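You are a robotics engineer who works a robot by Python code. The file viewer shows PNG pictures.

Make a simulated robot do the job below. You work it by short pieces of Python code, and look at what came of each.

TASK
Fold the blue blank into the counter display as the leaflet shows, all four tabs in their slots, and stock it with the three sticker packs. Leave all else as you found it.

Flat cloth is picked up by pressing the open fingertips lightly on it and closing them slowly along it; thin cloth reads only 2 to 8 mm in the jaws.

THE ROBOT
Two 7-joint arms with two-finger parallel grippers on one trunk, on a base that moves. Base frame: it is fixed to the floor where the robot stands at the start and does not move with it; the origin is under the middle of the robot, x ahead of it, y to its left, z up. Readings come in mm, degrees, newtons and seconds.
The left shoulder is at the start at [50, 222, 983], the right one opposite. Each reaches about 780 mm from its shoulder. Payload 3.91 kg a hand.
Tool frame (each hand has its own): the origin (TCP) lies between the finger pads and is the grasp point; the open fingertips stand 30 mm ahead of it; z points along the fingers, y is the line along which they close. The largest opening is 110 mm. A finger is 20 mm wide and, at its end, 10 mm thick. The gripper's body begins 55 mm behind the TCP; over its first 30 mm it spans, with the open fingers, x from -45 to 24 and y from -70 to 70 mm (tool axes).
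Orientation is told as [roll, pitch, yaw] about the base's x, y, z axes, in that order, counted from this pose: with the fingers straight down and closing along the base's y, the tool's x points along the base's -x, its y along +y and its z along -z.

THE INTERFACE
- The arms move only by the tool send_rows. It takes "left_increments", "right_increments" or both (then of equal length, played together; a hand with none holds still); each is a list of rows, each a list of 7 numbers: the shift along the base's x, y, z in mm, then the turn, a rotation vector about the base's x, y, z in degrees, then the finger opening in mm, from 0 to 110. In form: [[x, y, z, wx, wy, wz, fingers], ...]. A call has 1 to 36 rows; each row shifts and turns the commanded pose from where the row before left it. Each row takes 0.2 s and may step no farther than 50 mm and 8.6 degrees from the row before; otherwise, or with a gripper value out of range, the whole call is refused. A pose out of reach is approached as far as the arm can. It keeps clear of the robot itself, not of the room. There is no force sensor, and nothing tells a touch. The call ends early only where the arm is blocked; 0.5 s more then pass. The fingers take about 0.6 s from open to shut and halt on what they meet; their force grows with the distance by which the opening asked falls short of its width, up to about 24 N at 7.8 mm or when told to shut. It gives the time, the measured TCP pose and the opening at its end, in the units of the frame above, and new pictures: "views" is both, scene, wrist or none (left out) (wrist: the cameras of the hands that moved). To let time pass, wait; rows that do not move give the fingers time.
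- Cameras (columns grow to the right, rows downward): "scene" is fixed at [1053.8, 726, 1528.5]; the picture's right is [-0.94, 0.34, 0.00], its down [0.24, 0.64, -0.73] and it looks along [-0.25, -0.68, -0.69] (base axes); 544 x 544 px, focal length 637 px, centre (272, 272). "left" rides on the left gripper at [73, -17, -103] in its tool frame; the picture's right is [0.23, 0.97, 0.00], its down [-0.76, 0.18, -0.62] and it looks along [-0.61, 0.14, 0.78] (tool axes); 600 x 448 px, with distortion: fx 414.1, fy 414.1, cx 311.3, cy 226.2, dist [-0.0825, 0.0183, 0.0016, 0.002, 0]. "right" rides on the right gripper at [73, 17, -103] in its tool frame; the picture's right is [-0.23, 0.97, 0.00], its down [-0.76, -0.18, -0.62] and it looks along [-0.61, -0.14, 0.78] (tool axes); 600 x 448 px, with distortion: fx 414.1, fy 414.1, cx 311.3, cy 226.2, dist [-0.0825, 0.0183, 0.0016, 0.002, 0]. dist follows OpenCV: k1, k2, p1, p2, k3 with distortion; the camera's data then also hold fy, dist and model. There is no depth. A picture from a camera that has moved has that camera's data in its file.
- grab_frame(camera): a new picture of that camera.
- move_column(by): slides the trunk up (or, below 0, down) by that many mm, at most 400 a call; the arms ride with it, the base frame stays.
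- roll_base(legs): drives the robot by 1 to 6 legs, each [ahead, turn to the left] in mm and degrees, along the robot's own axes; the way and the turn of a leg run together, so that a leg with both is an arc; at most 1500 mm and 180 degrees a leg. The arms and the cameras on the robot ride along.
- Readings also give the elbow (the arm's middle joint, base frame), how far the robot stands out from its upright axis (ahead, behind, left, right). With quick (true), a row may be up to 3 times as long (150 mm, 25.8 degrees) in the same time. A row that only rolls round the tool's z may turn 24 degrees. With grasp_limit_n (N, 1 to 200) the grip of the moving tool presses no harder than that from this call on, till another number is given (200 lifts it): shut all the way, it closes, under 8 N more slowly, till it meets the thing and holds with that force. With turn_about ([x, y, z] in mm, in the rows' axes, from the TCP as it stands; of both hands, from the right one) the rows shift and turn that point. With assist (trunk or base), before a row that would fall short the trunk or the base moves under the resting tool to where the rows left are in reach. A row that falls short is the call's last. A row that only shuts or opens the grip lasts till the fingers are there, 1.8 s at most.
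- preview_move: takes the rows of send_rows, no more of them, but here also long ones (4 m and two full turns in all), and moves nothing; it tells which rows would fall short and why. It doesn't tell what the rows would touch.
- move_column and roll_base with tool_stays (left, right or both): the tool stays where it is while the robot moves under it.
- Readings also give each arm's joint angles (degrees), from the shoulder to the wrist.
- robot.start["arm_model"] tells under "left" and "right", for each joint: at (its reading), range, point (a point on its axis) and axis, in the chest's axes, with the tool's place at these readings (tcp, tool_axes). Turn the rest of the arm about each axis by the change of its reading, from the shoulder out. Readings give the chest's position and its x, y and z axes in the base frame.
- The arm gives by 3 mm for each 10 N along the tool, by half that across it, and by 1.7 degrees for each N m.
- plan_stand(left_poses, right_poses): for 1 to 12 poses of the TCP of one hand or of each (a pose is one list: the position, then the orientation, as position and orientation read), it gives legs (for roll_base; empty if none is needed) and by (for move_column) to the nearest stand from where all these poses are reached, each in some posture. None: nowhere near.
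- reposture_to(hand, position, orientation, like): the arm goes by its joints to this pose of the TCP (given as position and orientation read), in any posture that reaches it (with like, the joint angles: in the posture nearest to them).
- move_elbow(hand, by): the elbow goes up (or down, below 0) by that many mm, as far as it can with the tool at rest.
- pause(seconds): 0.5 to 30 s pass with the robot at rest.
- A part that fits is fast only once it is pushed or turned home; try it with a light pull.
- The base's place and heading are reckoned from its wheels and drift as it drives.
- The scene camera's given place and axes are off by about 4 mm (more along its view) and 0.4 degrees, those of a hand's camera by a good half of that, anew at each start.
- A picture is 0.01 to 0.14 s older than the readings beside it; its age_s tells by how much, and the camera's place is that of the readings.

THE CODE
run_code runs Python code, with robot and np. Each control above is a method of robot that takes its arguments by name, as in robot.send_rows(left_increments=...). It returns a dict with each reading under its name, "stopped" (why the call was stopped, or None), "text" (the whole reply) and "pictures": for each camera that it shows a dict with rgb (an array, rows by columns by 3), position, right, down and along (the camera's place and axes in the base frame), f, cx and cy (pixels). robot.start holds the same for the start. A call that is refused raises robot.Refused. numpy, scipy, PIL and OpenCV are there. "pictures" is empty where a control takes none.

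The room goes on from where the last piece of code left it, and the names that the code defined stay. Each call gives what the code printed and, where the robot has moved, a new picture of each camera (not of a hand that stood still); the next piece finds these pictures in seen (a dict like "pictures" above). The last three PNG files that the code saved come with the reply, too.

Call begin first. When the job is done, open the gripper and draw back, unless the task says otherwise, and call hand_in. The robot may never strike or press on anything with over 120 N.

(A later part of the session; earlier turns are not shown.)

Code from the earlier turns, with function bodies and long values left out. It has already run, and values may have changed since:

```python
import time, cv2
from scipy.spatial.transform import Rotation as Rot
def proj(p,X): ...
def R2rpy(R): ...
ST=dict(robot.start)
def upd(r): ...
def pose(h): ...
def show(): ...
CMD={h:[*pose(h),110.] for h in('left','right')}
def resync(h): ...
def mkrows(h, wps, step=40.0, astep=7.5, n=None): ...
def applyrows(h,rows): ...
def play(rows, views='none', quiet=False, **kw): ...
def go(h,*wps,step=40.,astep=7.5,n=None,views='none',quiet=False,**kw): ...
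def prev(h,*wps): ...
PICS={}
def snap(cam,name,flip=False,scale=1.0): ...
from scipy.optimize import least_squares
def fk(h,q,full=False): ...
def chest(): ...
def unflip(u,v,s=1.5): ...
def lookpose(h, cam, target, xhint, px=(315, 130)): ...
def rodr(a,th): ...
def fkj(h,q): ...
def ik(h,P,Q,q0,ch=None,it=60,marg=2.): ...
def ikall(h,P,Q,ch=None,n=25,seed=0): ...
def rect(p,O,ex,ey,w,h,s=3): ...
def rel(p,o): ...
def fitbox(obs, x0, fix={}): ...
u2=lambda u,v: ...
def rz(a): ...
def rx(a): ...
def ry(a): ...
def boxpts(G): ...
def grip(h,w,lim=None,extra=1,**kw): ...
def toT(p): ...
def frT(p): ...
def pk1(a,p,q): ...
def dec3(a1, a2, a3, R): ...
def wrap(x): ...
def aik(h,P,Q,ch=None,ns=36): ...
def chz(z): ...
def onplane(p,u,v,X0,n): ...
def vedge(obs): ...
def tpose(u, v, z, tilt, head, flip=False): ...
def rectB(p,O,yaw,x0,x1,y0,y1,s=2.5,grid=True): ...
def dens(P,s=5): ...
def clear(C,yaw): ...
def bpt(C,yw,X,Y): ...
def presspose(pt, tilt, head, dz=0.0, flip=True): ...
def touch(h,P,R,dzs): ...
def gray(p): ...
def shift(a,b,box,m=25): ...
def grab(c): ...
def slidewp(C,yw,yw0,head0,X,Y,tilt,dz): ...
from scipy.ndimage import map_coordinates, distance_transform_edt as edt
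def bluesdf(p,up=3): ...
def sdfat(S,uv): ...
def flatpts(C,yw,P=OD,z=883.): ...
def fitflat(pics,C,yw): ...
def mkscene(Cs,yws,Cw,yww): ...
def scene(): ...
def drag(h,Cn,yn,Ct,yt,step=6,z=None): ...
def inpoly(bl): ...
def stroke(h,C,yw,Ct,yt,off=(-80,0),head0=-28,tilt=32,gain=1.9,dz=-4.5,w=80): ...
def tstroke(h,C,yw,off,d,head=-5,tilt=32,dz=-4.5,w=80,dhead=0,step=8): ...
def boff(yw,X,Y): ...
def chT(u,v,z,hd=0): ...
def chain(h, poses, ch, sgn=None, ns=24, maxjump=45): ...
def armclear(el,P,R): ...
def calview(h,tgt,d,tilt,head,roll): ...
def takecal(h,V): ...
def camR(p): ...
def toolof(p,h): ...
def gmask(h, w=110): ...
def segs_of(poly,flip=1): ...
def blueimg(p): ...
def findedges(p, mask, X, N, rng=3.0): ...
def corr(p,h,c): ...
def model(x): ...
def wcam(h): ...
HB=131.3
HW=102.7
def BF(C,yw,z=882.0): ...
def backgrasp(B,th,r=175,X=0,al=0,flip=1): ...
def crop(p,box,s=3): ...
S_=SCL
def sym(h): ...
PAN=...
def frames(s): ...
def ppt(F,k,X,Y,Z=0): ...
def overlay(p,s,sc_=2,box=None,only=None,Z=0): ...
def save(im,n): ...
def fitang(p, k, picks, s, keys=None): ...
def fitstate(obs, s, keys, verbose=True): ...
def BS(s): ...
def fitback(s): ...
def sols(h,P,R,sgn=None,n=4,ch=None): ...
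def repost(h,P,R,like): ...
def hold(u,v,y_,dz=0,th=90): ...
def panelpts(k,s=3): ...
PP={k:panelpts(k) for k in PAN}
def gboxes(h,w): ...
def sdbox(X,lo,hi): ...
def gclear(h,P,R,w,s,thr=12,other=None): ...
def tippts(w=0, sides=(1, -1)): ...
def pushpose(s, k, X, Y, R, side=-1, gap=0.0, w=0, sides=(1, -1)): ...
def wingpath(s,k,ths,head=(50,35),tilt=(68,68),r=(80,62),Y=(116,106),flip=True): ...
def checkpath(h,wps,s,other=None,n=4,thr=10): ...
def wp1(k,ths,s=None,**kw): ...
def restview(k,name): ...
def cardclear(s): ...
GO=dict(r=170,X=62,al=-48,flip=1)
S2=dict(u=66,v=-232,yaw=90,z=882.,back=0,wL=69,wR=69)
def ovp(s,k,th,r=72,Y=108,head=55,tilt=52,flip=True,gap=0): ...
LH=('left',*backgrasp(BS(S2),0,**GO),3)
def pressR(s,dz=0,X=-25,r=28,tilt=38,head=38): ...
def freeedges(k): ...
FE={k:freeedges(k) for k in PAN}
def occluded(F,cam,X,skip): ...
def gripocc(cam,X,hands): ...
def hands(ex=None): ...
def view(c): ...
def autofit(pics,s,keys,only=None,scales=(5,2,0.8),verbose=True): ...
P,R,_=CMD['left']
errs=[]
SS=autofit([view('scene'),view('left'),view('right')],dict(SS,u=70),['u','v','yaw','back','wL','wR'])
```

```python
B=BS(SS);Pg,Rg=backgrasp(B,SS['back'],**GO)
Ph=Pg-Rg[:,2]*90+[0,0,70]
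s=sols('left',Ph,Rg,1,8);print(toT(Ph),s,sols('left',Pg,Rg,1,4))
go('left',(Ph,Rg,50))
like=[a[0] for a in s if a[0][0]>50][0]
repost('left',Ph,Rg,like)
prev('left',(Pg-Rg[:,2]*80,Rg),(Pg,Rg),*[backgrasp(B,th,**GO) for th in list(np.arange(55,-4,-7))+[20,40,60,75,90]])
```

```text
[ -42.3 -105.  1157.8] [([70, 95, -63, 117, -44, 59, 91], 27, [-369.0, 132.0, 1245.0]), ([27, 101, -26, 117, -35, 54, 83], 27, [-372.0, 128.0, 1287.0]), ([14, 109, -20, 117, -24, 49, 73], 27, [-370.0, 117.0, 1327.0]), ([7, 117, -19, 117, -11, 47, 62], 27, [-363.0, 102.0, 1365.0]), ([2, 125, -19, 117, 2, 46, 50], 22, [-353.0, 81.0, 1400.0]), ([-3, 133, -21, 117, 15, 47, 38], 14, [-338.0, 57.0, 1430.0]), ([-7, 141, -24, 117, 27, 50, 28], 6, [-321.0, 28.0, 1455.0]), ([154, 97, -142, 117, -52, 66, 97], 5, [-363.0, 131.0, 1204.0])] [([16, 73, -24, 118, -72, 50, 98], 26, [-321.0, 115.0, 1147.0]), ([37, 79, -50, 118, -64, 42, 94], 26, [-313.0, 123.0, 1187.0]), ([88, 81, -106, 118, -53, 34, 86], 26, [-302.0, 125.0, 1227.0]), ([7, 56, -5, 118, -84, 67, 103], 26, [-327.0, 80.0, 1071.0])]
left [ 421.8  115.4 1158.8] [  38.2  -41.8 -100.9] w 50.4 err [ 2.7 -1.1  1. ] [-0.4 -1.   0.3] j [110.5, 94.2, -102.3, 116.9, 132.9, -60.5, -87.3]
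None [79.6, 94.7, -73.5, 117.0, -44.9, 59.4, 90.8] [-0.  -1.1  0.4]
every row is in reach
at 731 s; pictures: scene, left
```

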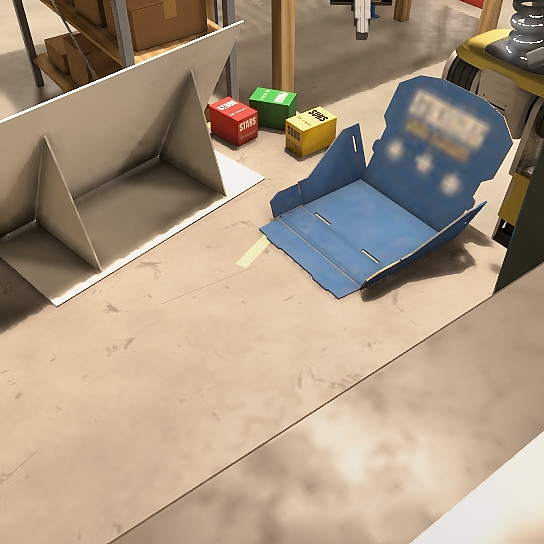

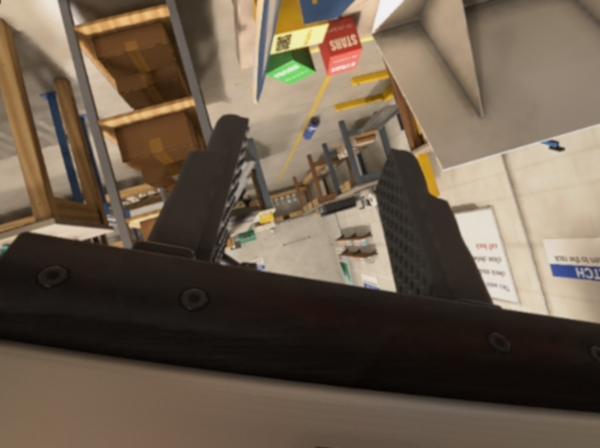

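```python
go('left',(Pg-Rg[:,2]*80,Rg,40));go('left',(Pg,Rg),step=15);grip('left',0,extra=2)
go('left',*[backgrasp(B,th,**GO) for th in np.arange(60,24,-3)])
upd(robot.pause(seconds=6))
go('left',*[backgrasp(B,th,**GO) for th in np.arange(24,-1,-2)])
upd(robot.pause(seconds=6))
SS['back']=0
save(overlay(scene(),SS,4,(230,60,544,330)),'o2');save(overlay(wcam('right'),SS),'o1')
```

```text
left [ 426.1  112.1 1083.2] [  36.7  -41.9 -100.2] w 40.5 err [2.  1.9 1.4] [-0.2  0.2 -0. ] j [71.4, 92.8, -80.6, 116.5, -45.4, 48.8, 80.2]
left [ 464.7   60.5 1033.7] [  36.7  -41.9 -100.2] w 40.5 err [ 1.   0.7 -0.3] [-0.2  0.2 -0. ] j [67.1, 81.3, -83.6, 116.9, -56.3, 36.9, 88.3]
left [ 464.7   59.9 1035.4] [  36.7  -41.4 -100.2] w 2.7 err [1.  0.1 1.4] [ 0.2  0.1 -0. ] j [67.4, 81.5, -83.6, 117.3, -57.2, 36.8, 89.0]
left [391.4  39.3 959.2] [  71.6  -19.6 -118.3] w 2.7 err [-0.   0.5  0. ] [-0.1 -0.4  0.3] j [42.8, 87.4, -96.5, 124.4, 53.9, 22.8, -72.0]
left [373.6  34.1 882.4] [  90.7    0.4 -121.7] w 2.7 err [-0.   0.4  0.4] [-0.  -0.8  0.1] j [30.6, 68.5, -103.0, 99.9, 55.4, 58.3, -102.1]
at 753 s; pictures: scene, left, o2.png, o1.png
```

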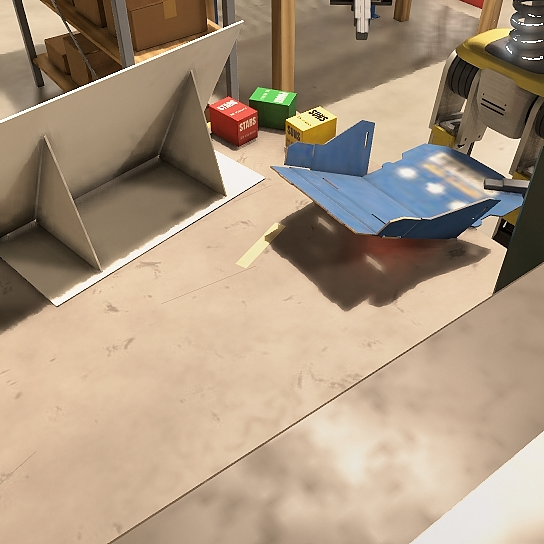

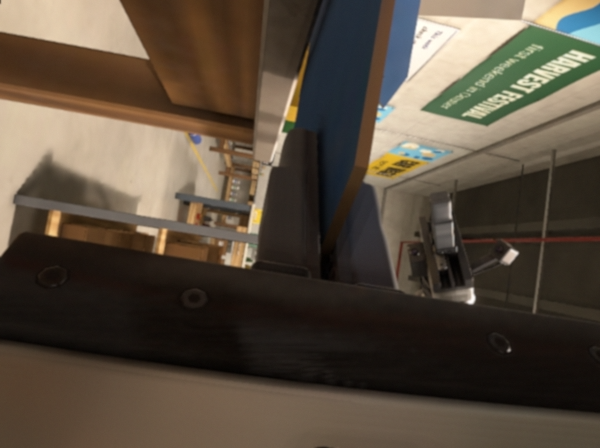

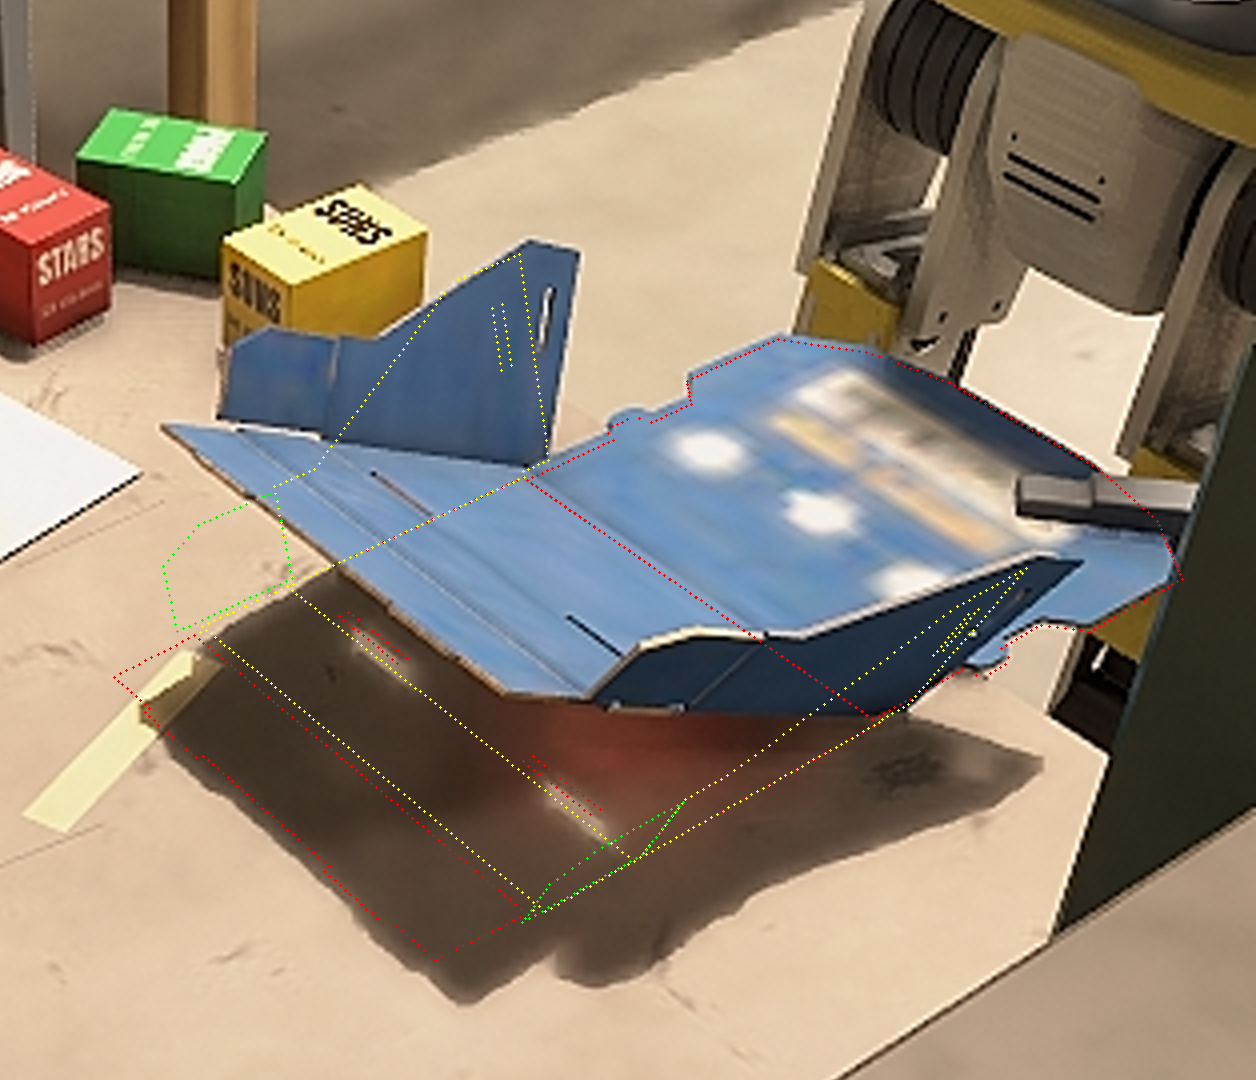

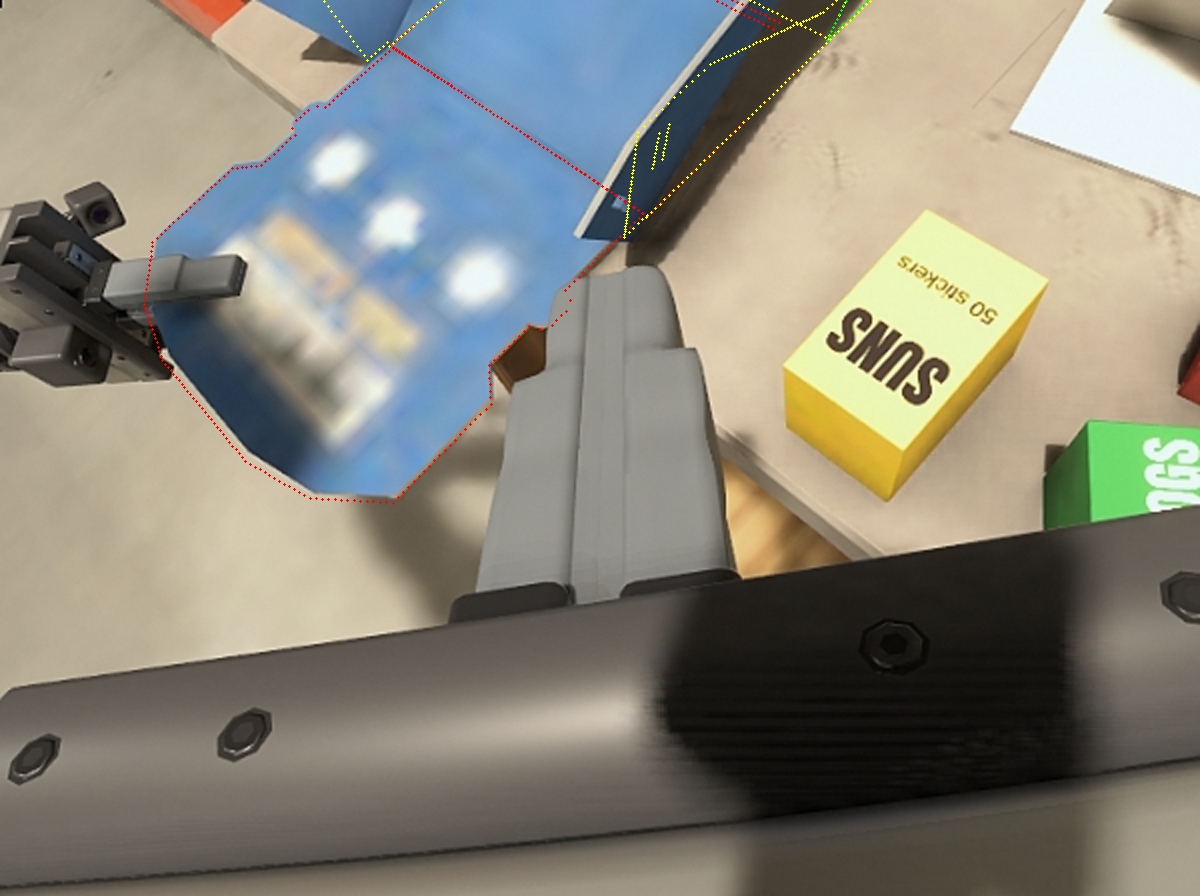

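```python
def lifted(s,a): 
    # floor lifted by a about the back crease, back panel flat
    d=HB-120*S_;q=rz(s['yaw'])@[0,d-d*np.cos(np.radians(a)),0]
    return dict(s,rx=-a,back=a,u=s['u']+q[0],v=s['v']+q[1],z=882+d*np.sin(np.radians(a)))
SL=autofit([view('scene')],lifted(SS,28),['u','v','z','rx','back'])
def basepress(a,gap=0,X=-10,Y=60,tilt=32,head=30): return pushpose(lifted(SS,a),'base',X,Y,tpose(0,0,0,tilt,head,True)[1],side=1,gap=gap)
a0=-SL['rx']
path=[(basepress(a0,25)[0]+[0,0,90],basepress(a0,25)[1]),basepress(a0,20),basepress(a0)]
LH=('left',*pose('left'),3)
print(checkpath('right',path,SL,LH,thr=15))
for a in(20,10,0): print(a,gclear('right',*basepress(a),0,lifted(SS,a),15,LH))
prev('right',*path,basepress(15),basepress(0))
```

```text
{'u': 72.56, 'v': -235.2, 'yaw': 89.6, 'z': 891.82, 'back': 27.15, 'wL': 70.35, 'wR': 69.04, 'rx': -28.08} [('scene', 'base', 49, 2.9), ('scene', 'back', 154, 0.4), ('scene', 'wR', 70, 0.5), ('scene', 'wL', 99, 0.4), ('scene', 'eR', 31, 1.1), ('scene', 'eL', 30, 0.6), ('scene', 'front', 15, 0.3), ('scene', 'lip', 83, 0.4)]
{'tip+:base': -2.4, 'tip-:base': -0.7}
20 {'tip+:base': -0.5, 'tip-:base': 0.8}
10 {'tip+:base': -0.6, 'tip+:table': 14.1, 'tip-:base': -0.3, 'tip-:table': 14.1, 'body:wL': 13.6}
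0 {'tip+:base': -1.1, 'tip+:table': 1.4, 'tip-:base': -1.0, 'tip-:table': 1.4, 'body:wL': 11.0}
every row is in reach
at 753 s; pictures: scene
```

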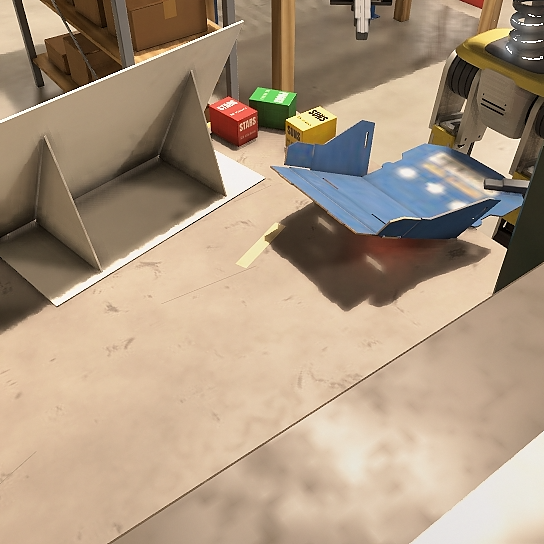

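```python
go('right',*path[:2],step=25)
go('right',*[basepress(a) for a in(28,22,16,10,5,2,0)],step=5)
go('right',(CMD['right'][0]+[0,0,-1.5],None))
upd(robot.pause(seconds=30))
print(autofit([view('scene'),view('right')],SS,['u','v','yaw','z','wL','wR']))
go('right',*[basepress(a,3) for a in(3,6,10,14,18)],step=5)
SL=autofit([view('scene')],lifted(SS,8),['u','v','z','rx','back'],scales=(8,4,2,0.8))
```

```text
right [594.4  20.5 962.7] [   0.3   31.9 -133.3] w 0.1 err [-0.9  0.8  0.1] [-0.2 -0.1 -0.1] j [68.7, -6.0, -82.6, 67.5, 44.3, -67.1, -134.1]
right [617.6  26.5 914.1] [   0.1   32.  -133.4] w 0.1 err [-1.9  0.9  1.3] [-0.1 -0.1 -0.1] j [65.2, -9.4, -83.9, 54.8, 44.0, -58.2, -139.7]
right [617.5  26.5 914. ] [   0.2   32.1 -133.2] w 0.1 err [-2.   0.9  2.7] [-0.  -0.2  0.1] j [65.2, -9.4, -84.0, 54.8, 43.9, -58.1, -139.6]
{'u': 72.28, 'v': -235.2, 'yaw': 89.26, 'z': 883.11, 'back': 0, 'wL': 69.57, 'wR': 68.92} [('scene', 'base', 53, 0.7), ('scene', 'back', 102, 0.4), ('scene', 'wR', 65, 0.3), ('scene', 'wL', 39, 0.1), ('scene', 'eR', 31, 0.7), ('scene', 'eL', 30, 0.7), ('scene', 'front', 15, 0.4), ('scene', 'lip', 85, 0.3), ('right', 'base', 26, 1.8), ('right', 'back', 9, 0.7), ('right', 'wR', 1, 2.5)]
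{'u': 72.28, 'v': -235.2, 'yaw': 89.26, 'z': 883.11, 'back': 0, 'wL': 69.57, 'wR': 68.92}
right [609.9  24.7 936.3] [   0.1   32.  -133.2] w 0.1 err [-1.3  0.2 -1.4] [-0.1 -0.1  0.1] j [67.0, -7.7, -83.1, 60.4, 44.2, -62.3, -137.6]
{'u': 73.01, 'v': -235.75, 'yaw': 89.6, 'z': 882.27, 'back': 0.76, 'wL': 70.35, 'wR': 69.04, 'rx': -0.45} [('scene', 'base', 53, 0.4), ('scene', 'back', 106, 0.4), ('scene', 'wR', 65, 0.3), ('scene', 'wL', 55, 0.3), ('scene', 'eR', 31, 0.7), ('scene', 'eL', 30, 0.6), ('scene', 'front', 15, 0.5), ('scene', 'lip', 85, 0.4)]
at 792 s; pictures: scene, right
```

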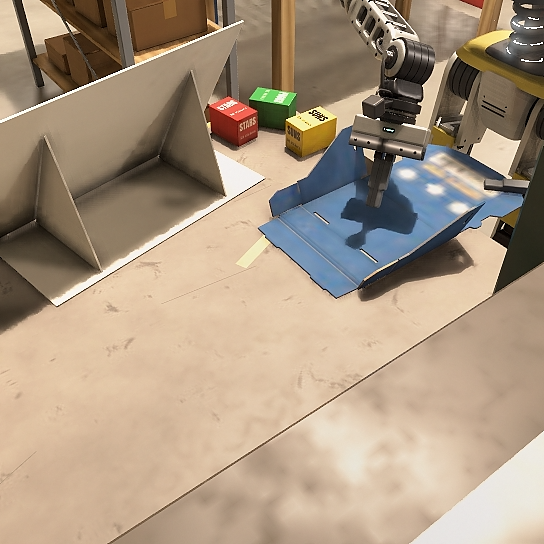

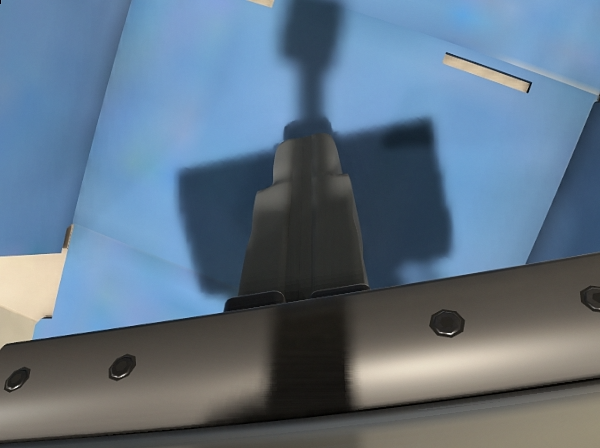

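```python
SS=dict(SS,u=72.3,v=-235.2,yaw=89.4,wL=69.5,wR=69,back=0)
P0_,R0_=ovp(SS,'wL',69,gap=12)
path=[(CMD['right'][0]+[0,0,100],None),(P0_+[0,0,85]-R0_[:,2]*10,R0_),(P0_,R0_)]
print(checkpath('right',path,SS,LH,thr=15));prev('right',*path,ovp(SS,'wL',115))
go('right',*path,step=25)
def overfold(h,k,th,start,secs=25,**kw):
    go(h,*[ovp(SS,k,t,**kw) for t in np.linspace(start,th,max(2,int((th-start)/4)))],step=5)
    upd(robot.pause(seconds=secs))
    a=autofit([view('scene'),view(h)],dict(SS,**{k:th}),['u','v','yaw',k]);PICS['held']=view(h)
    go(h,*[ovp(SS,k,t,**kw) for t in np.linspace(th-3,th-36,7)],step=6,quiet=True)
    P,R,_=CMD[h];go(h,(P-R[:,2]*30+[0,0,15],R),quiet=True);upd(robot.pause(seconds=0.6))
    PICS['rest']=view(h);b=autofit([view('scene'),PICS['rest']],dict(a,**{k:th-23}),['u','v','yaw',k])
    save(np.vstack([overlay(PICS['held'],a,2,(0,0,600,260),only=[k,'base','back']),overlay(PICS['rest'],b,2,(0,0,600,260),only=[k,'base','back'])]),'o1')
    go(h,(P,R),quiet=True);return a,b
a,b=overfold('right','wL',108,69)
```

```text
{'tip-:wL': 4.2, 'tip+:wL': 9.9, 'body:packs': 15.7}
every row is in reach
right [ 613.4 -135.8  952.8] [   0.1   51.8 -108.7] w 0.1 err [-1.8  1.  -1.5] [-0.2  0.  -0.4] j [62.3, 36.5, -86.1, 101.0, 49.9, -31.5, -160.1]
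right [598.  -80.4 963.7] [   0.2   51.8 -108.7] w 0.1 err [-1.5 -1.3 -1.4] [-0.2 -0.1 -0.5] j [65.4, 26.4, -87.9, 97.1, 44.5, -35.5, -151.2]
{'u': 71.46, 'v': -233.83, 'yaw': 90.18, 'z': 882.0, 'back': 0, 'wL': 113.72, 'wR': 69} [('scene', 'base', 53, 1.4), ('scene', 'back', 160, 0.8), ('scene', 'wR', 65, 0.7), ('scene', 'wL', 100, 3.4), ('scene', 'eR', 31, 1.0), ('scene', 'eL', 28, 3.8), ('scene', 'front', 15, 1.8), ('scene', 'lip', 85, 1.8), ('right', 'base', 18, 0.9), ('right', 'back', 22, 3.0), ('right', 'wR', 17, 3.6), ('right', 'wL', 46, 0.8), ('right', 'eL', 6, 2.9), ('right', 'front', 14, 3.2)]
{'u': 71.21, 'v': -236.72, 'yaw': 89.22, 'z': 882.0, 'back': 0, 'wL': 86.63, 'wR': 69} [('scene', 'base', 53, 1.1), ('scene', 'back', 161, 0.4), ('scene', 'wR', 65, 0.5), ('scene', 'wL', 100, 1.2), ('scene', 'eR', 31, 0.5), ('scene', 'eL', 29, 0.9), ('scene', 'front', 15, 0.8), ('scene', 'lip', 85, 1.4), ('right', 'base', 9, 2.0), ('right', 'back', 47, 0.7), ('right', 'wR', 7, 1.1), ('right', 'wL', 48, 1.0), ('right', 'front', 9, 4.2)]
at 830 s; pictures: scene, right, o1.png
```

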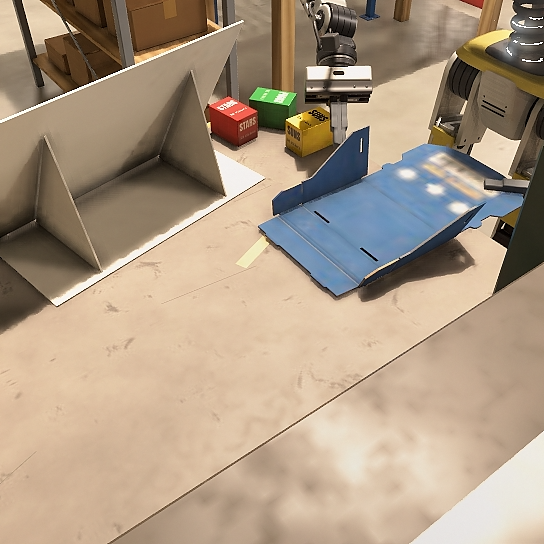

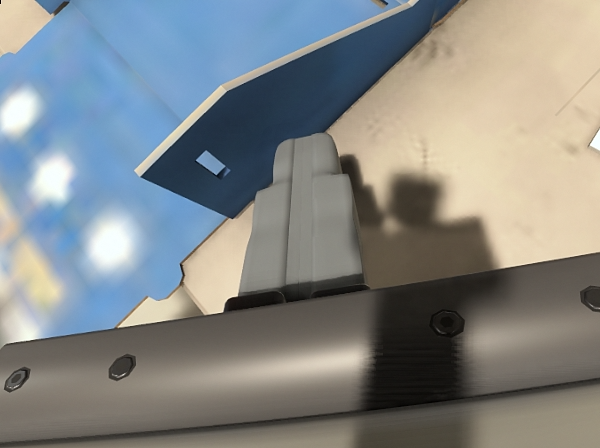

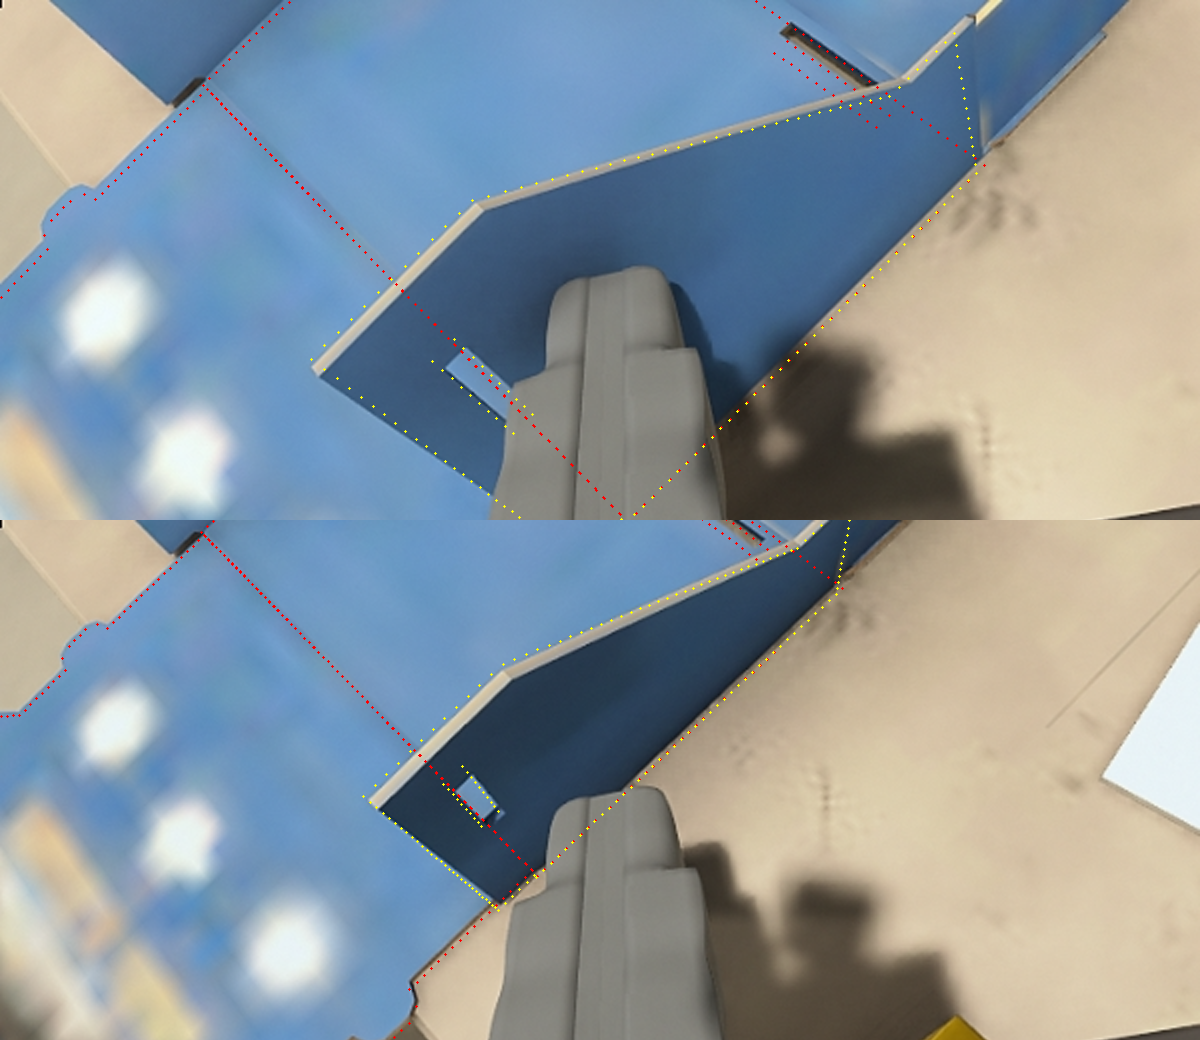

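```python
def edgefit(pics,s,keys,only=None,rngs=(4,2.5,1.8),verbose=True,T=1.2,prior=0.05):
    # refine on signed blue edges: blue face of a panel against its cut face or the background
    s=dict(s);BI=[]
    for p in pics:
        im=p['rgb'].astype(np.float32);BI.append(cv2.GaussianBlur((im[...,2]-im[...,0])/(im.sum(2)+60)*300,(0,0),0.5))
    for rng in rngs:
        F=frames(s);obs=[];ts=np.linspace(-rng,rng,41)
        for p,bi in zip(pics,BI):
            H,W=bi.shape
            for k in (only or PAN):
                if not len(FE[k]): continue
                side=np.sign((p['position']-F[k][0])@F[k][1][:,2]);Lp=np.c_[FE[k][:,:2],np.full(len(FE[k]),side*T)];X=Lp@F[k][1].T+F[k][0]
                Ln=np.c_[FE[k][:,2:],np.zeros(len(X))];N=Ln@F[k][1].T
                c=(X-p['position'])@camR(p);ok=(c[:,2]>25)&(np.abs(c[:,:2]).max(1)<0.95*c[:,2])
                vd=p['position']-X;ok&=np.abs(vd@F[k][1][:,2])/np.linalg.norm(vd,axis=1)>0.15
                if ok.any(): ok[ok]&=~occluded(F,p['position'],X[ok],k)&~gripocc(p['position'],X[ok],p.get('hands',[]))
                uv=proj(p,X);tg=proj(p,X+np.cross(N,F[k][1][:,2]))-uv;dn=proj(p,X+N)-uv
                n=np.c_[tg[:,1],-tg[:,0]];n/=np.linalg.norm(n,axis=1)[:,None]+1e-9;n*=np.sign((n*dn).sum(1))[:,None]
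                L=[]
                for i in np.where(ok)[0]:
                    pm=max(p['f']/c[i,2],1.3);q=uv[i]+ts[:,None]*n[i]*pm
                    if q.min()<1 or q[:,0].max()>W-2 or q[:,1].max()>H-2: continue
                    if p.get('mask') is not None and not p['mask'][q[:,1].astype(int),q[:,0].astype(int)].all(): continue
                    v=map_coordinates(bi,[q[:,1],q[:,0]],order=1);g=-np.gradient(v);j=g.argmax()
                    if j<2 or j>38 or v[:j+1].max()<22 or v[j:].min()>8: continue
                    w=np.clip(g-0.5*g[j],0,None);w[np.abs(np.arange(41)-j)>8]=0
                    L.append((*Lp[i],*(uv[i]+n[i]*pm*(w@ts)/w.sum()),*n[i]))
                if L: obs.append((p,k,np.array(L)))
        def f(a,split=False):
            F=frames(dict(s,**dict(zip(keys,a))));r=[((proj(p,L[:,:3]@F[k][1].T+F[k][0])-L[:,3:5])*L[:,5:7]).sum(1) for p,k,L in obs]
            return r if split else np.concatenate(r)
        a0=np.array([s.get(q,882. if q=='z' else 0) for q in keys],float)
        r=least_squares(lambda d:np.r_[f(a0+d),d*prior],np.zeros(len(keys)),loss='cauchy',f_scale=1.0,jac='3-point')
        s.update(zip(keys,(a0+r.x).round(2).tolist()))
    if verbose: print(s,[(p.get('name')[0],k,len(q),round(float(np.median(np.abs(q))),1)) for (p,k,L),q in zip(obs,f(a0+r.x,True))])
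    return s
KB=['u','v','yaw','z','rx']
b2=edgefit([PICS['rest']],dict(b,wL=85),KB+['wL','back','wR'])
b3=edgefit([view('scene')],dict(b,wL=85),KB+['wL','back','wR'])
b4=edgefit([view('right')],b2,KB+['wL','back'])
a2=edgefit([PICS['held']],dict(a,wL=109,rx=-3,back=3),KB+['wL','back'],rngs=(6,4,2.5,1.8))
save(np.vstack([overlay(PICS['held'],a2,2,(0,0,600,260),only=['wL','base','back']),overlay(PICS['rest'],b2,2,(0,0,600,260),only=['wL','base','back'])]),'o1')
```

```text
{'u': 72.36, 'v': -234.35, 'yaw': 89.32, 'z': 880.29, 'back': 1.64, 'wL': 84.25, 'wR': 77.91, 'rx': -1.33} [('r', 'base', 5, 0.4), ('r', 'back', 53, 0.2), ('r', 'wR', 7, 0.3), ('r', 'wL', 47, 0.1), ('r', 'eL', 6, 0.7), ('r', 'front', 7, 0.6)]
{'u': 70.36, 'v': -237.4, 'yaw': 89.23, 'z': 881.49, 'back': 0.72, 'wL': 84.26, 'wR': 68.05, 'rx': -0.63} [('s', 'base', 2, 0.5), ('s', 'back', 155, 0.3), ('s', 'wR', 56, 0.2), ('s', 'wL', 100, 0.3), ('s', 'eR', 34, 0.5), ('s', 'eL', 30, 0.5), ('s', 'front', 14, 0.3), ('s', 'lip', 82, 0.2)]
{'u': 70.44, 'v': -234.85, 'yaw': 89.38, 'z': 882.33, 'back': 1.4, 'wL': 84.09, 'wR': 77.91, 'rx': -1.3} [('r', 'base', 1, 0.3), ('r', 'back', 34, 0.2), ('r', 'wR', 5, 0.2), ('r', 'wL', 46, 0.1), ('r', 'eL', 5, 0.8), ('r', 'front', 5, 0.9)]
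{'u': 74.12, 'v': -233.14, 'yaw': 90.04, 'z': 883.28, 'back': 2.06, 'wL': 110.33, 'wR': 69, 'rx': -1.59} [('r', 'base', 17, 0.1), ('r', 'back', 26, 0.2), ('r', 'wR', 16, 0.2), ('r', 'wL', 51, 0.3), ('r', 'eL', 15, 0.2), ('r', 'front', 14, 0.0)]
at 830 s; pictures: o1.png
```

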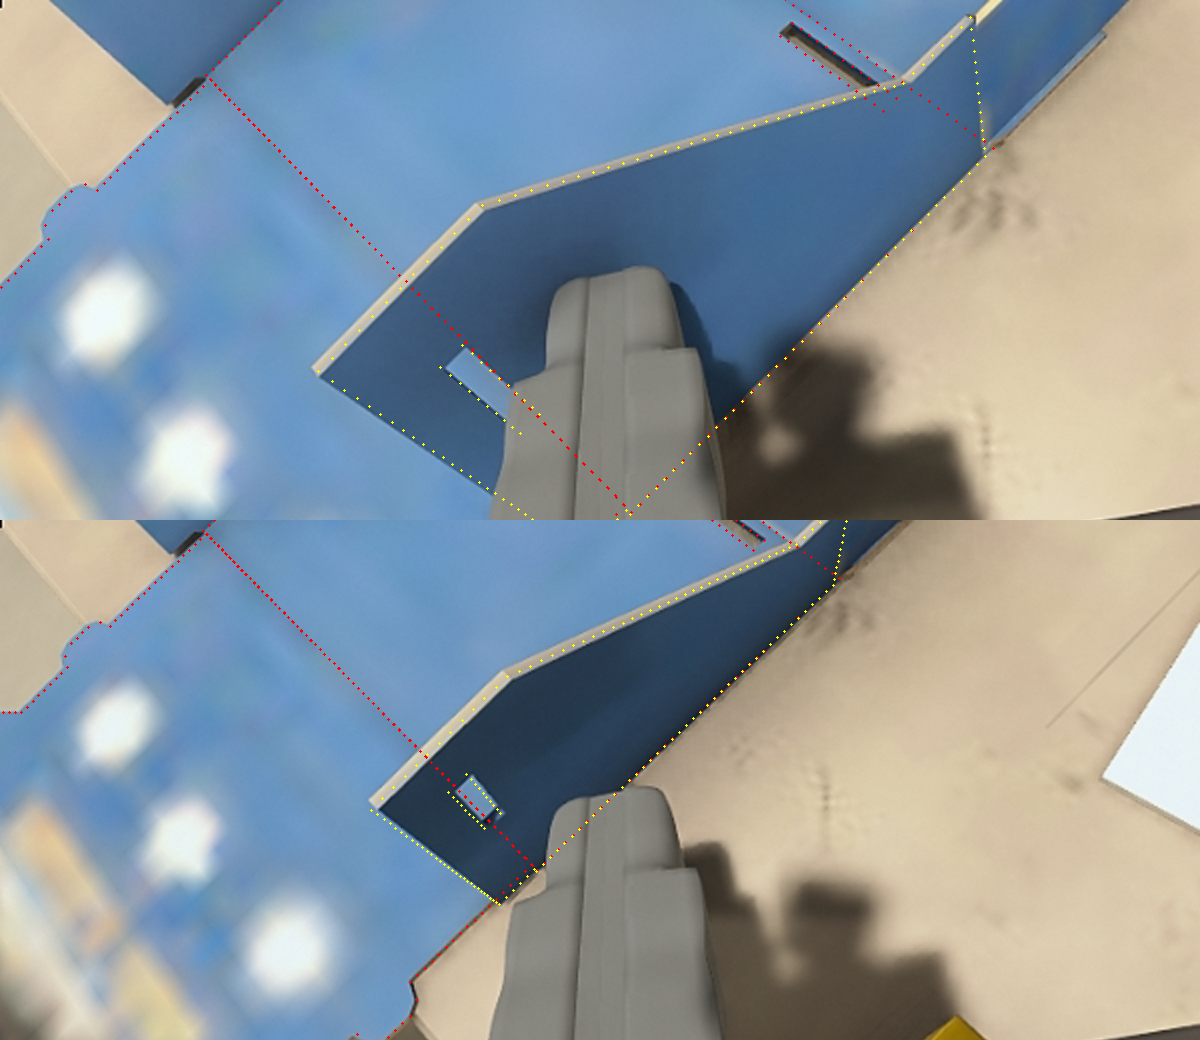

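```python
def overfold(h,k,th,start,secs=25,**kw):
    go(h,*[ovp(SS,k,t,**kw) for t in np.linspace(start,th,max(2,int((th-start)/4)))],step=5)
    upd(robot.pause(seconds=secs));PICS['held']=view(h);PICS['helds']=view('scene')
    s0=dict(SS,rx=-1,back=1)
    a=edgefit([PICS['held']],dict(s0,**{k:th+1}),KB+[k,'back'],rngs=(6,4,2.5,1.8))
    edgefit([PICS['helds']],dict(s0,**{k:th+1}),KB+[k,'back'],rngs=(6,4,2.5,1.8))
    go(h,*[ovp(SS,k,t,**kw) for t in np.linspace(th-3,th*0.76-10,8)],step=6,quiet=True)
    P,R,_=CMD[h];go(h,(P-R[:,2]*30+[0,0,15],R),quiet=True);upd(robot.pause(seconds=0.6))
    PICS['rest']=view(h);b=edgefit([PICS['rest']],dict(s0,**{k:a[k]*0.763}),KB+[k,'back'],rngs=(6,4,2.5,1.8))
    edgefit([view('scene')],dict(s0,**{k:a[k]*0.763}),KB+[k,'back'],rngs=(6,4,2.5,1.8))
    save(np.vstack([overlay(PICS['held'],a,2,(0,0,600,260),only=[k,'base','back']),overlay(PICS['rest'],b,2,(0,0,600,260),only=[k,'base','back'])]),'o1')
    go(h,(P,R),quiet=True);return a,b
a,b=overfold('right','wL',118,80)
```

```text
right [597.7 -67.5 962.7] [   0.5   51.7 -108.6] w 0.1 err [ 1.2 -1.7 -0.6] [-0.4 -0.2 -0.6] j [64.7, 24.1, -87.6, 95.4, 42.9, -36.1, -150.3]
{'u': 74.11, 'v': -226.66, 'yaw': 91.64, 'z': 881.94, 'back': 3.18, 'wL': 113.86, 'wR': 69, 'rx': -2.81} [('r', 'base', 9, 0.3), ('r', 'back', 25, 0.2), ('r', 'wR', 18, 0.2), ('r', 'wL', 51, 0.2), ('r', 'eL', 14, 0.4), ('r', 'front', 13, 0.1)]
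{'u': 75.47, 'v': -224.97, 'yaw': 91.66, 'z': 885.4, 'back': 2.12, 'wL': 112.21, 'wR': 69, 'rx': -2.25} [('s', 'base', 1, 0.2), ('s', 'back', 147, 0.4), ('s', 'wR', 58, 0.5), ('s', 'wL', 73, 0.2), ('s', 'eR', 34, 0.7), ('s', 'eL', 23, 0.7), ('s', 'front', 14, 0.4), ('s', 'lip', 76, 0.2)]
{'u': 73.46, 'v': -231.34, 'yaw': 90.58, 'z': 881.18, 'back': 3.6, 'wL': 87.87, 'wR': 69, 'rx': -3.26} [('r', 'base', 2, 0.5), ('r', 'back', 47, 0.2), ('r', 'wR', 9, 0.3), ('r', 'wL', 46, 0.1), ('r', 'eL', 6, 0.4), ('r', 'front', 5, 0.6)]
{'u': 73.25, 'v': -231.94, 'yaw': 90.54, 'z': 882.68, 'back': 2.91, 'wL': 87.54, 'wR': 69, 'rx': -2.64} [('s', 'base', 1, 0.3), ('s', 'back', 158, 0.3), ('s', 'wR', 58, 0.3), ('s', 'wL', 101, 0.3), ('s', 'eR', 35, 0.7), ('s', 'eL', 30, 0.7), ('s', 'front', 15, 0.2), ('s', 'lip', 78, 0.1)]
at 865 s; pictures: scene, right, o1.png
```

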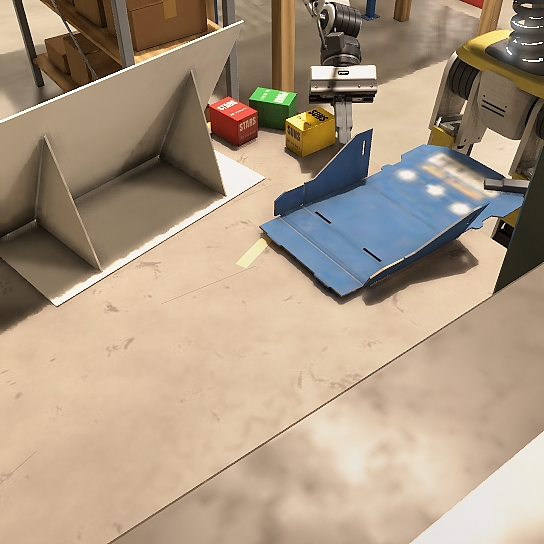

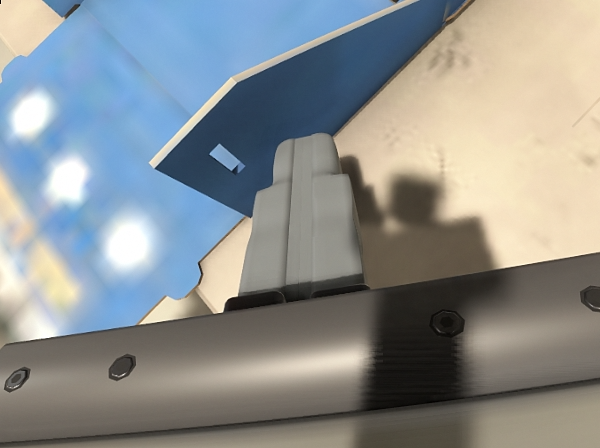

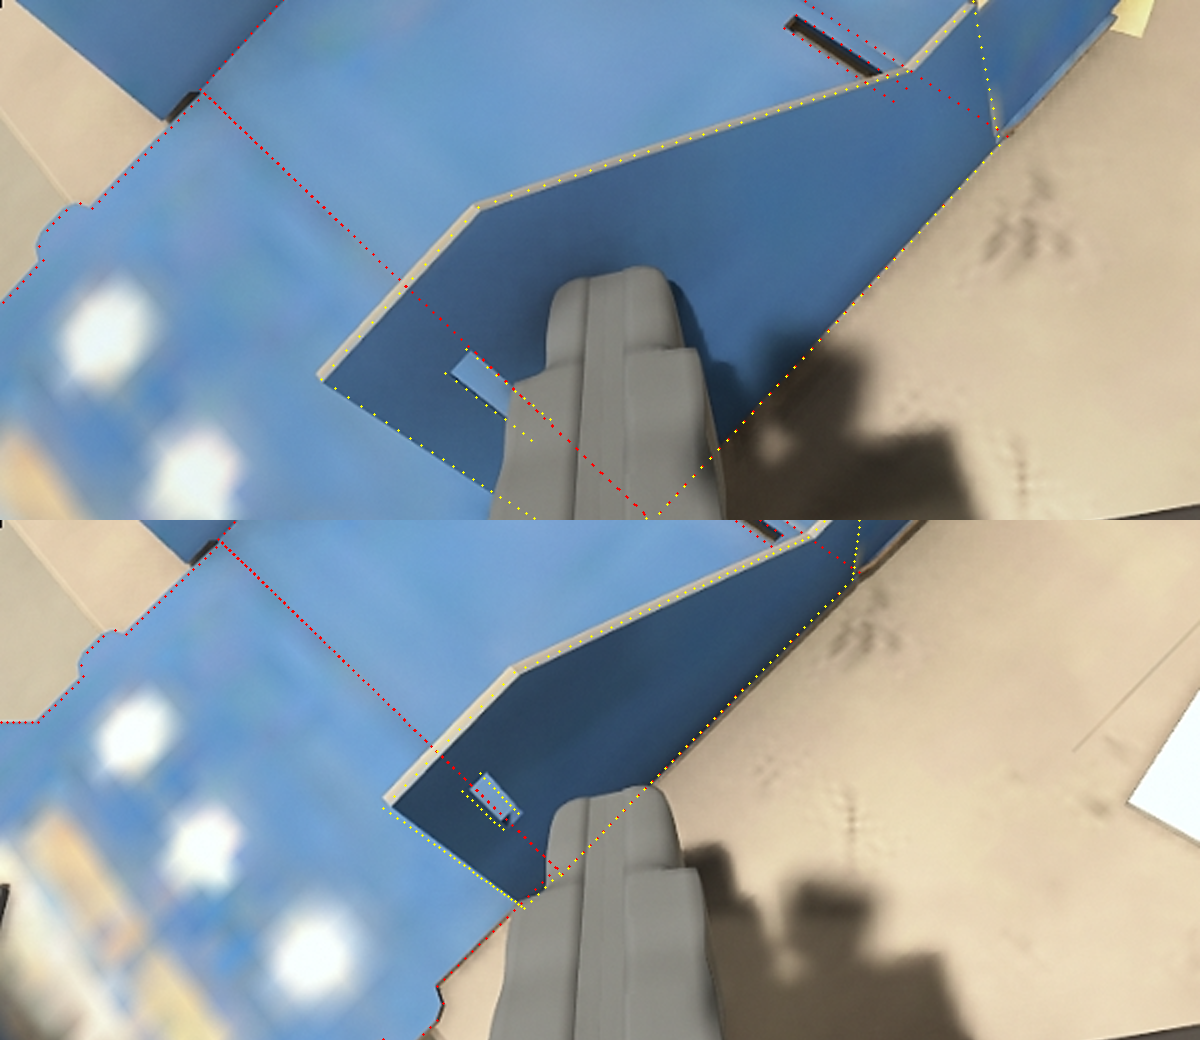

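```python
SS=dict(SS,u=73.3,v=-231.6,yaw=90.55,wL=87.7,wR=68.5,back=3,rx=-3,z=882.5)
def hookpose(s,k,th,R,Y,depth=17,side=-1,gap=0.,h='right',r=None):
    # finger side against the wing's top edge at Y, fingertip 'depth' past it; side=-1: from the outer face
    sg=1 if k=='wR' else -1;F=frames(dict(s,**{k:th}))
    if r is None: r=np.interp(Y,[24*S_,109*S_],[43*S_,94.5*S_])
    E=ppt(F,k,sg*(HW+r),Y);n=F['base'][1][:,0]*sg*(-side);X=PP[k]@F[k][1].T+F[k][0];bx=gboxes(h,0)
    P0=E-R[:,2]*(30-depth)
    for d in np.arange(45,-10,-0.2):
        Q=(X-P0-n*d)@R
        if min(sdbox(Q,*bx[b]).min() for b in('tip+','tip-','fin+','fin-'))-1.2<=gap: return P0+n*d,R
Rk=tpose(0,0,0,42,30,True)[1]
LH=('left',*pose('left'),3)
for th in(62,68,90,112):
    P,R=hookpose(SS,'wR',th,Rk,128);print(th,toT(P),gclear('right',P,R,0,dict(SS,wR=max(th,68.5)),15,LH),sols('right',P,R,-1,1))
P0_,_=hookpose(SS,'wR',68.5,Rk,128,gap=8)
path=[(CMD['right'][0]+[0,0,90],None),(P0_+[0,0,55],Rk),(P0_,Rk)]
print(checkpath('right',path,SS,LH,thr=15,n=6));prev('right',*path,hookpose(SS,'wR',112,Rk,128))
```

```text
62 [ 52.6 -72.3 975.7] {'tip+:wR': 8.9, 'fin+:wR': 2.0} []
68 [ 52.5 -81.4 979.9] {'tip+:wR': 0.6, 'tip-:wR': 8.8, 'fin+:wR': 1.3, 'fin-:wR': 8.7} []
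90 [  52.4 -117.   986.8] {'tip+:wR': -0.0, 'tip-:wR': 8.1, 'fin+:wR': 1.5, 'fin-:wR': 8.1} []
112 [  53.1 -152.6  979.9] {'tip+:wR': -0.0, 'tip-:wR': 8.1, 'fin+:wR': 1.5, 'fin-:wR': 8.1} [([74, -19, -95, 64, 39, -61, -114], 4, [-108.0, -498.0, 1159.0])]
{'tip-:wL': 11.1, 'fin+:wR': 7.9, 'tip+:wR': 13.6}
right hand would fall short: row 5, 6, 7 (row 5: joint 2 at its end (1 is at the shoulder); short by 54.0 mm and 4.0 degrees; another posture of the arm reaches the last pose; with assist the robot looks for a place from which the rows are in reach)
at 865 s; pictures: scene
```

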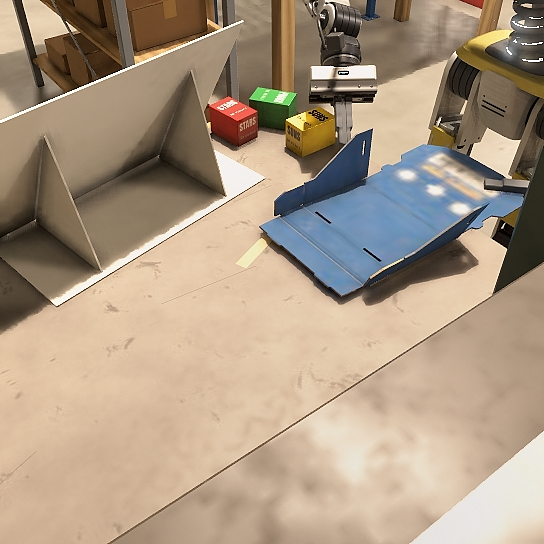

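```python
for dv in(0,-40,-75):
  S3=dict(SS,v=SS['v']+dv);print(dv,cardclear(S3))
  for tilt,head in((42,30),(42,45),(35,45),(50,40)):
    Rk=tpose(0,0,0,tilt,head,True)[1];P,R=hookpose(S3,'wR',68,Rk,125,gap=6)
    print('  ',tilt,head,sols('right',P,R,-1,1))
```

```text
0 [148, 91, 108]
   42 30 []
   42 45 []
   35 45 []
   50 40 []
-40 [187, 52, 69]
   42 30 []
   42 45 []
   35 45 []
   50 40 [([71, -23, -96, 57, 32, -48, -120], 0, [-121.0, -480.0, 1147.0])]
-75 [222, 17, 35]
   42 30 [([74, -21, -95, 60, 39, -61, -116], 2, [-113.0, -488.0, 1159.0])]
   42 45 [([74, -16, -94, 63, 47, -51, -133], 7, [-103.0, -513.0, 1157.0])]
   35 45 [([75, -19, -92, 57, 56, -56, -142], 4, [-107.0, -496.0, 1165.0])]
   50 40 [([72, -15, -97, 68, 31, -51, -117], 8, [-104.0, -518.0, 1147.0])]
at 865 s; pictures: none, as the robot has not moved
```

```python
for hd in(15,22):
    ch=chT(-422,-389,1232,hd);print('heading',hd)
    for tilt,head in((42,30),(42,45),(48,35)):
        Rk=tpose(0,0,0,tilt,head,True)[1]
        print('  ',tilt,head,sols('right',*hookpose(SS,'wR',68,Rk,125,gap=6),-1,1,ch))
    print('  left',[sols('left',*backgrasp(BS(dict(SS,rx=0)),th,**GO),1,1,ch)[0][:2] for th in(0,30,60,90)])
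```

```text
heading 15
   42 30 [([74, -17, -91, 55, 36, -65, -112], 6, [-86.0, -418.0, 1154.0])]
   42 45 [([79, -11, -98, 60, 48, -52, -122], 12, [-64.0, -442.0, 1174.0])]
   48 35 [([72, -13, -92, 61, 29, -60, -109], 10, [-77.0, -435.0, 1145.0])]
  left [([6, 52, -53, 96, 2, 36, -58], 48), ([28, 67, -62, 118, -52, 16, 36], 26), ([61, 57, -72, 107, -69, 45, 94], 37), ([87, 32, -96, 66, -41, 71, 97], 44)]
heading 22
   42 30 [([79, -7, -98, 65, 41, -66, -102], 16, [-47.0, -416.0, 1175.0])]
   42 45 [([80, -1, -98, 70, 45, -56, -115], 22, [-31.0, -444.0, 1176.0])]
   48 35 [([73, -3, -92, 70, 28, -65, -105], 20, [-45.0, -436.0, 1144.0])]
  left [([17, 47, -63, 92, -3, 36, -52], 52), ([44, 59, -76, 113, -52, 18, 38], 31), ([68, 47, -79, 100, -66, 46, 91], 44), ([91, 18, -106, 54, -30, 73, 90], 41)]
at 865 s; pictures: none, as the robot has not moved
```

```python
go('right',(CMD['right'][0]+[0,0,60],None),tpose(40,-450,1100,42,15,True))
go('left',(CMD['left'][0]+[0,0,3],None))
r=upd(robot.roll_base(legs=[[0,22]],tool_stays='left'));show();print(pose('left')[0]-CMD['left'][0])
def recal(h,d=(0,0,1.5)):
    # average the offset between my record of the command and the readings
    es=[];rs=[]
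    for sg in(1,-1,1,-1):
        go(h,(CMD[h][0]+np.array(d)*sg,None),quiet=True);p,R=pose(h);Pc,Rc=toolof(grab(h),h)
        es+=[p-CMD[h][0],Pc-CMD[h][0]];rs+=[Rot.from_matrix(R@CMD[h][1].T).as_rotvec(),Rot.from_matrix(Rc@CMD[h][1].T).as_rotvec()]
    e=np.mean(es,0);rv=np.mean(rs,0);CMD[h][0]=CMD[h][0]+e;CMD[h][1]=Rot.from_rotvec(rv).as_matrix()@CMD[h][1];print(h,'offset',e,np.degrees(rv))
resync('right');recal('right',(0,0,4));recal('left',(0,0,2))
go('right',tpose(90,-260,1090,42,35,True))
sw=edgefit([view('right')],SS,KB+['wL','wR','back'],rngs=(10,6,4,2.5,1.8));ss=edgefit([view('scene')],SS,KB+['wL','wR','back'],rngs=(10,6,4,2.5,1.8))
save(overlay(wcam('right'),sw),'o1')
```

```text
right [ 593.5 -191.5 1100.9] [   0.    42.  -148.6] w 0.1 err [-3.  -0.9  0.9] [ 0.   0.  -0.2] j [80.0, 34.0, -77.8, 122.8, 46.7, -85.9, -109.9]
left [373.5  33.3 884.8] [  89.8   -0.2 -121.8] w 2.7 err [-0.1 -0.4 -0.2] [-0.1  0.3 -0. ] j [31.4, 70.6, -102.8, 103.0, 55.8, 56.0, -102.0]
left [374.3, 32.8, 884.1] [90.1, 0.1, -122.0] w 2.7 j [47.4, 50.5, -105.8, 92.8, 40.0, 43.4, -82.2] el [24.9, 203.9, 1090.3]
right [536.8, -26.4, 1099.4] [0.3, 42.0, -126.4] w 0.1 j [80.0, 34.0, -77.8, 122.6, 46.9, -85.6, -110.4] el [606.0, -369.7, 1192.3]
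t 871.4 base [139.1, -261.0, 38.0] chest [137.0, -264.4, 1231.8] stop None
[ 0.7 -0.9 -0.9]
right offset [-2.   0.8 -0.2] [0.  0.  0.1]
left offset [ 1.3  0.1 -0.5] [-0.  -0.  -0.1]
right [ 589.     4.4 1088.4] [   0.3   41.7 -128.2] w 0.1 err [-1.2 -1.3 -1.6] [-0.4  0.  -0. ] j [79.7, 32.6, -78.2, 109.5, 46.9, -78.6, -117.4]
{'u': 73.54, 'v': -231.28, 'yaw': 90.55, 'z': 884.1, 'back': 3.86, 'wL': 88.07, 'wR': 69.59, 'rx': -2.32} [('r', 'base', 52, 0.6), ('r', 'back', 38, 0.2), ('r', 'wR', 97, 0.1), ('r', 'wL', 32, 0.1), ('r', 'eR', 5, 0.2), ('r', 'eL', 25, 0.3), ('r', 'front', 1, 0.5), ('r', 'strip', 1, 0.6), ('r', 'lip', 27, 0.2)]
{'u': 71.72, 'v': -235.1, 'yaw': 90.13, 'z': 883.93, 'back': 2.76, 'wL': 87.29, 'wR': 67.96, 'rx': -2.37} [('s', 'base', 2, 0.7), ('s', 'back', 154, 0.3), ('s', 'wR', 57, 0.2), ('s', 'wL', 99, 0.3), ('s', 'eR', 37, 0.5), ('s', 'eL', 29, 0.6), ('s', 'front', 14, 0.2), ('s', 'lip', 82, 0.2)]
at 876 s; pictures: scene, right, o1.png
```

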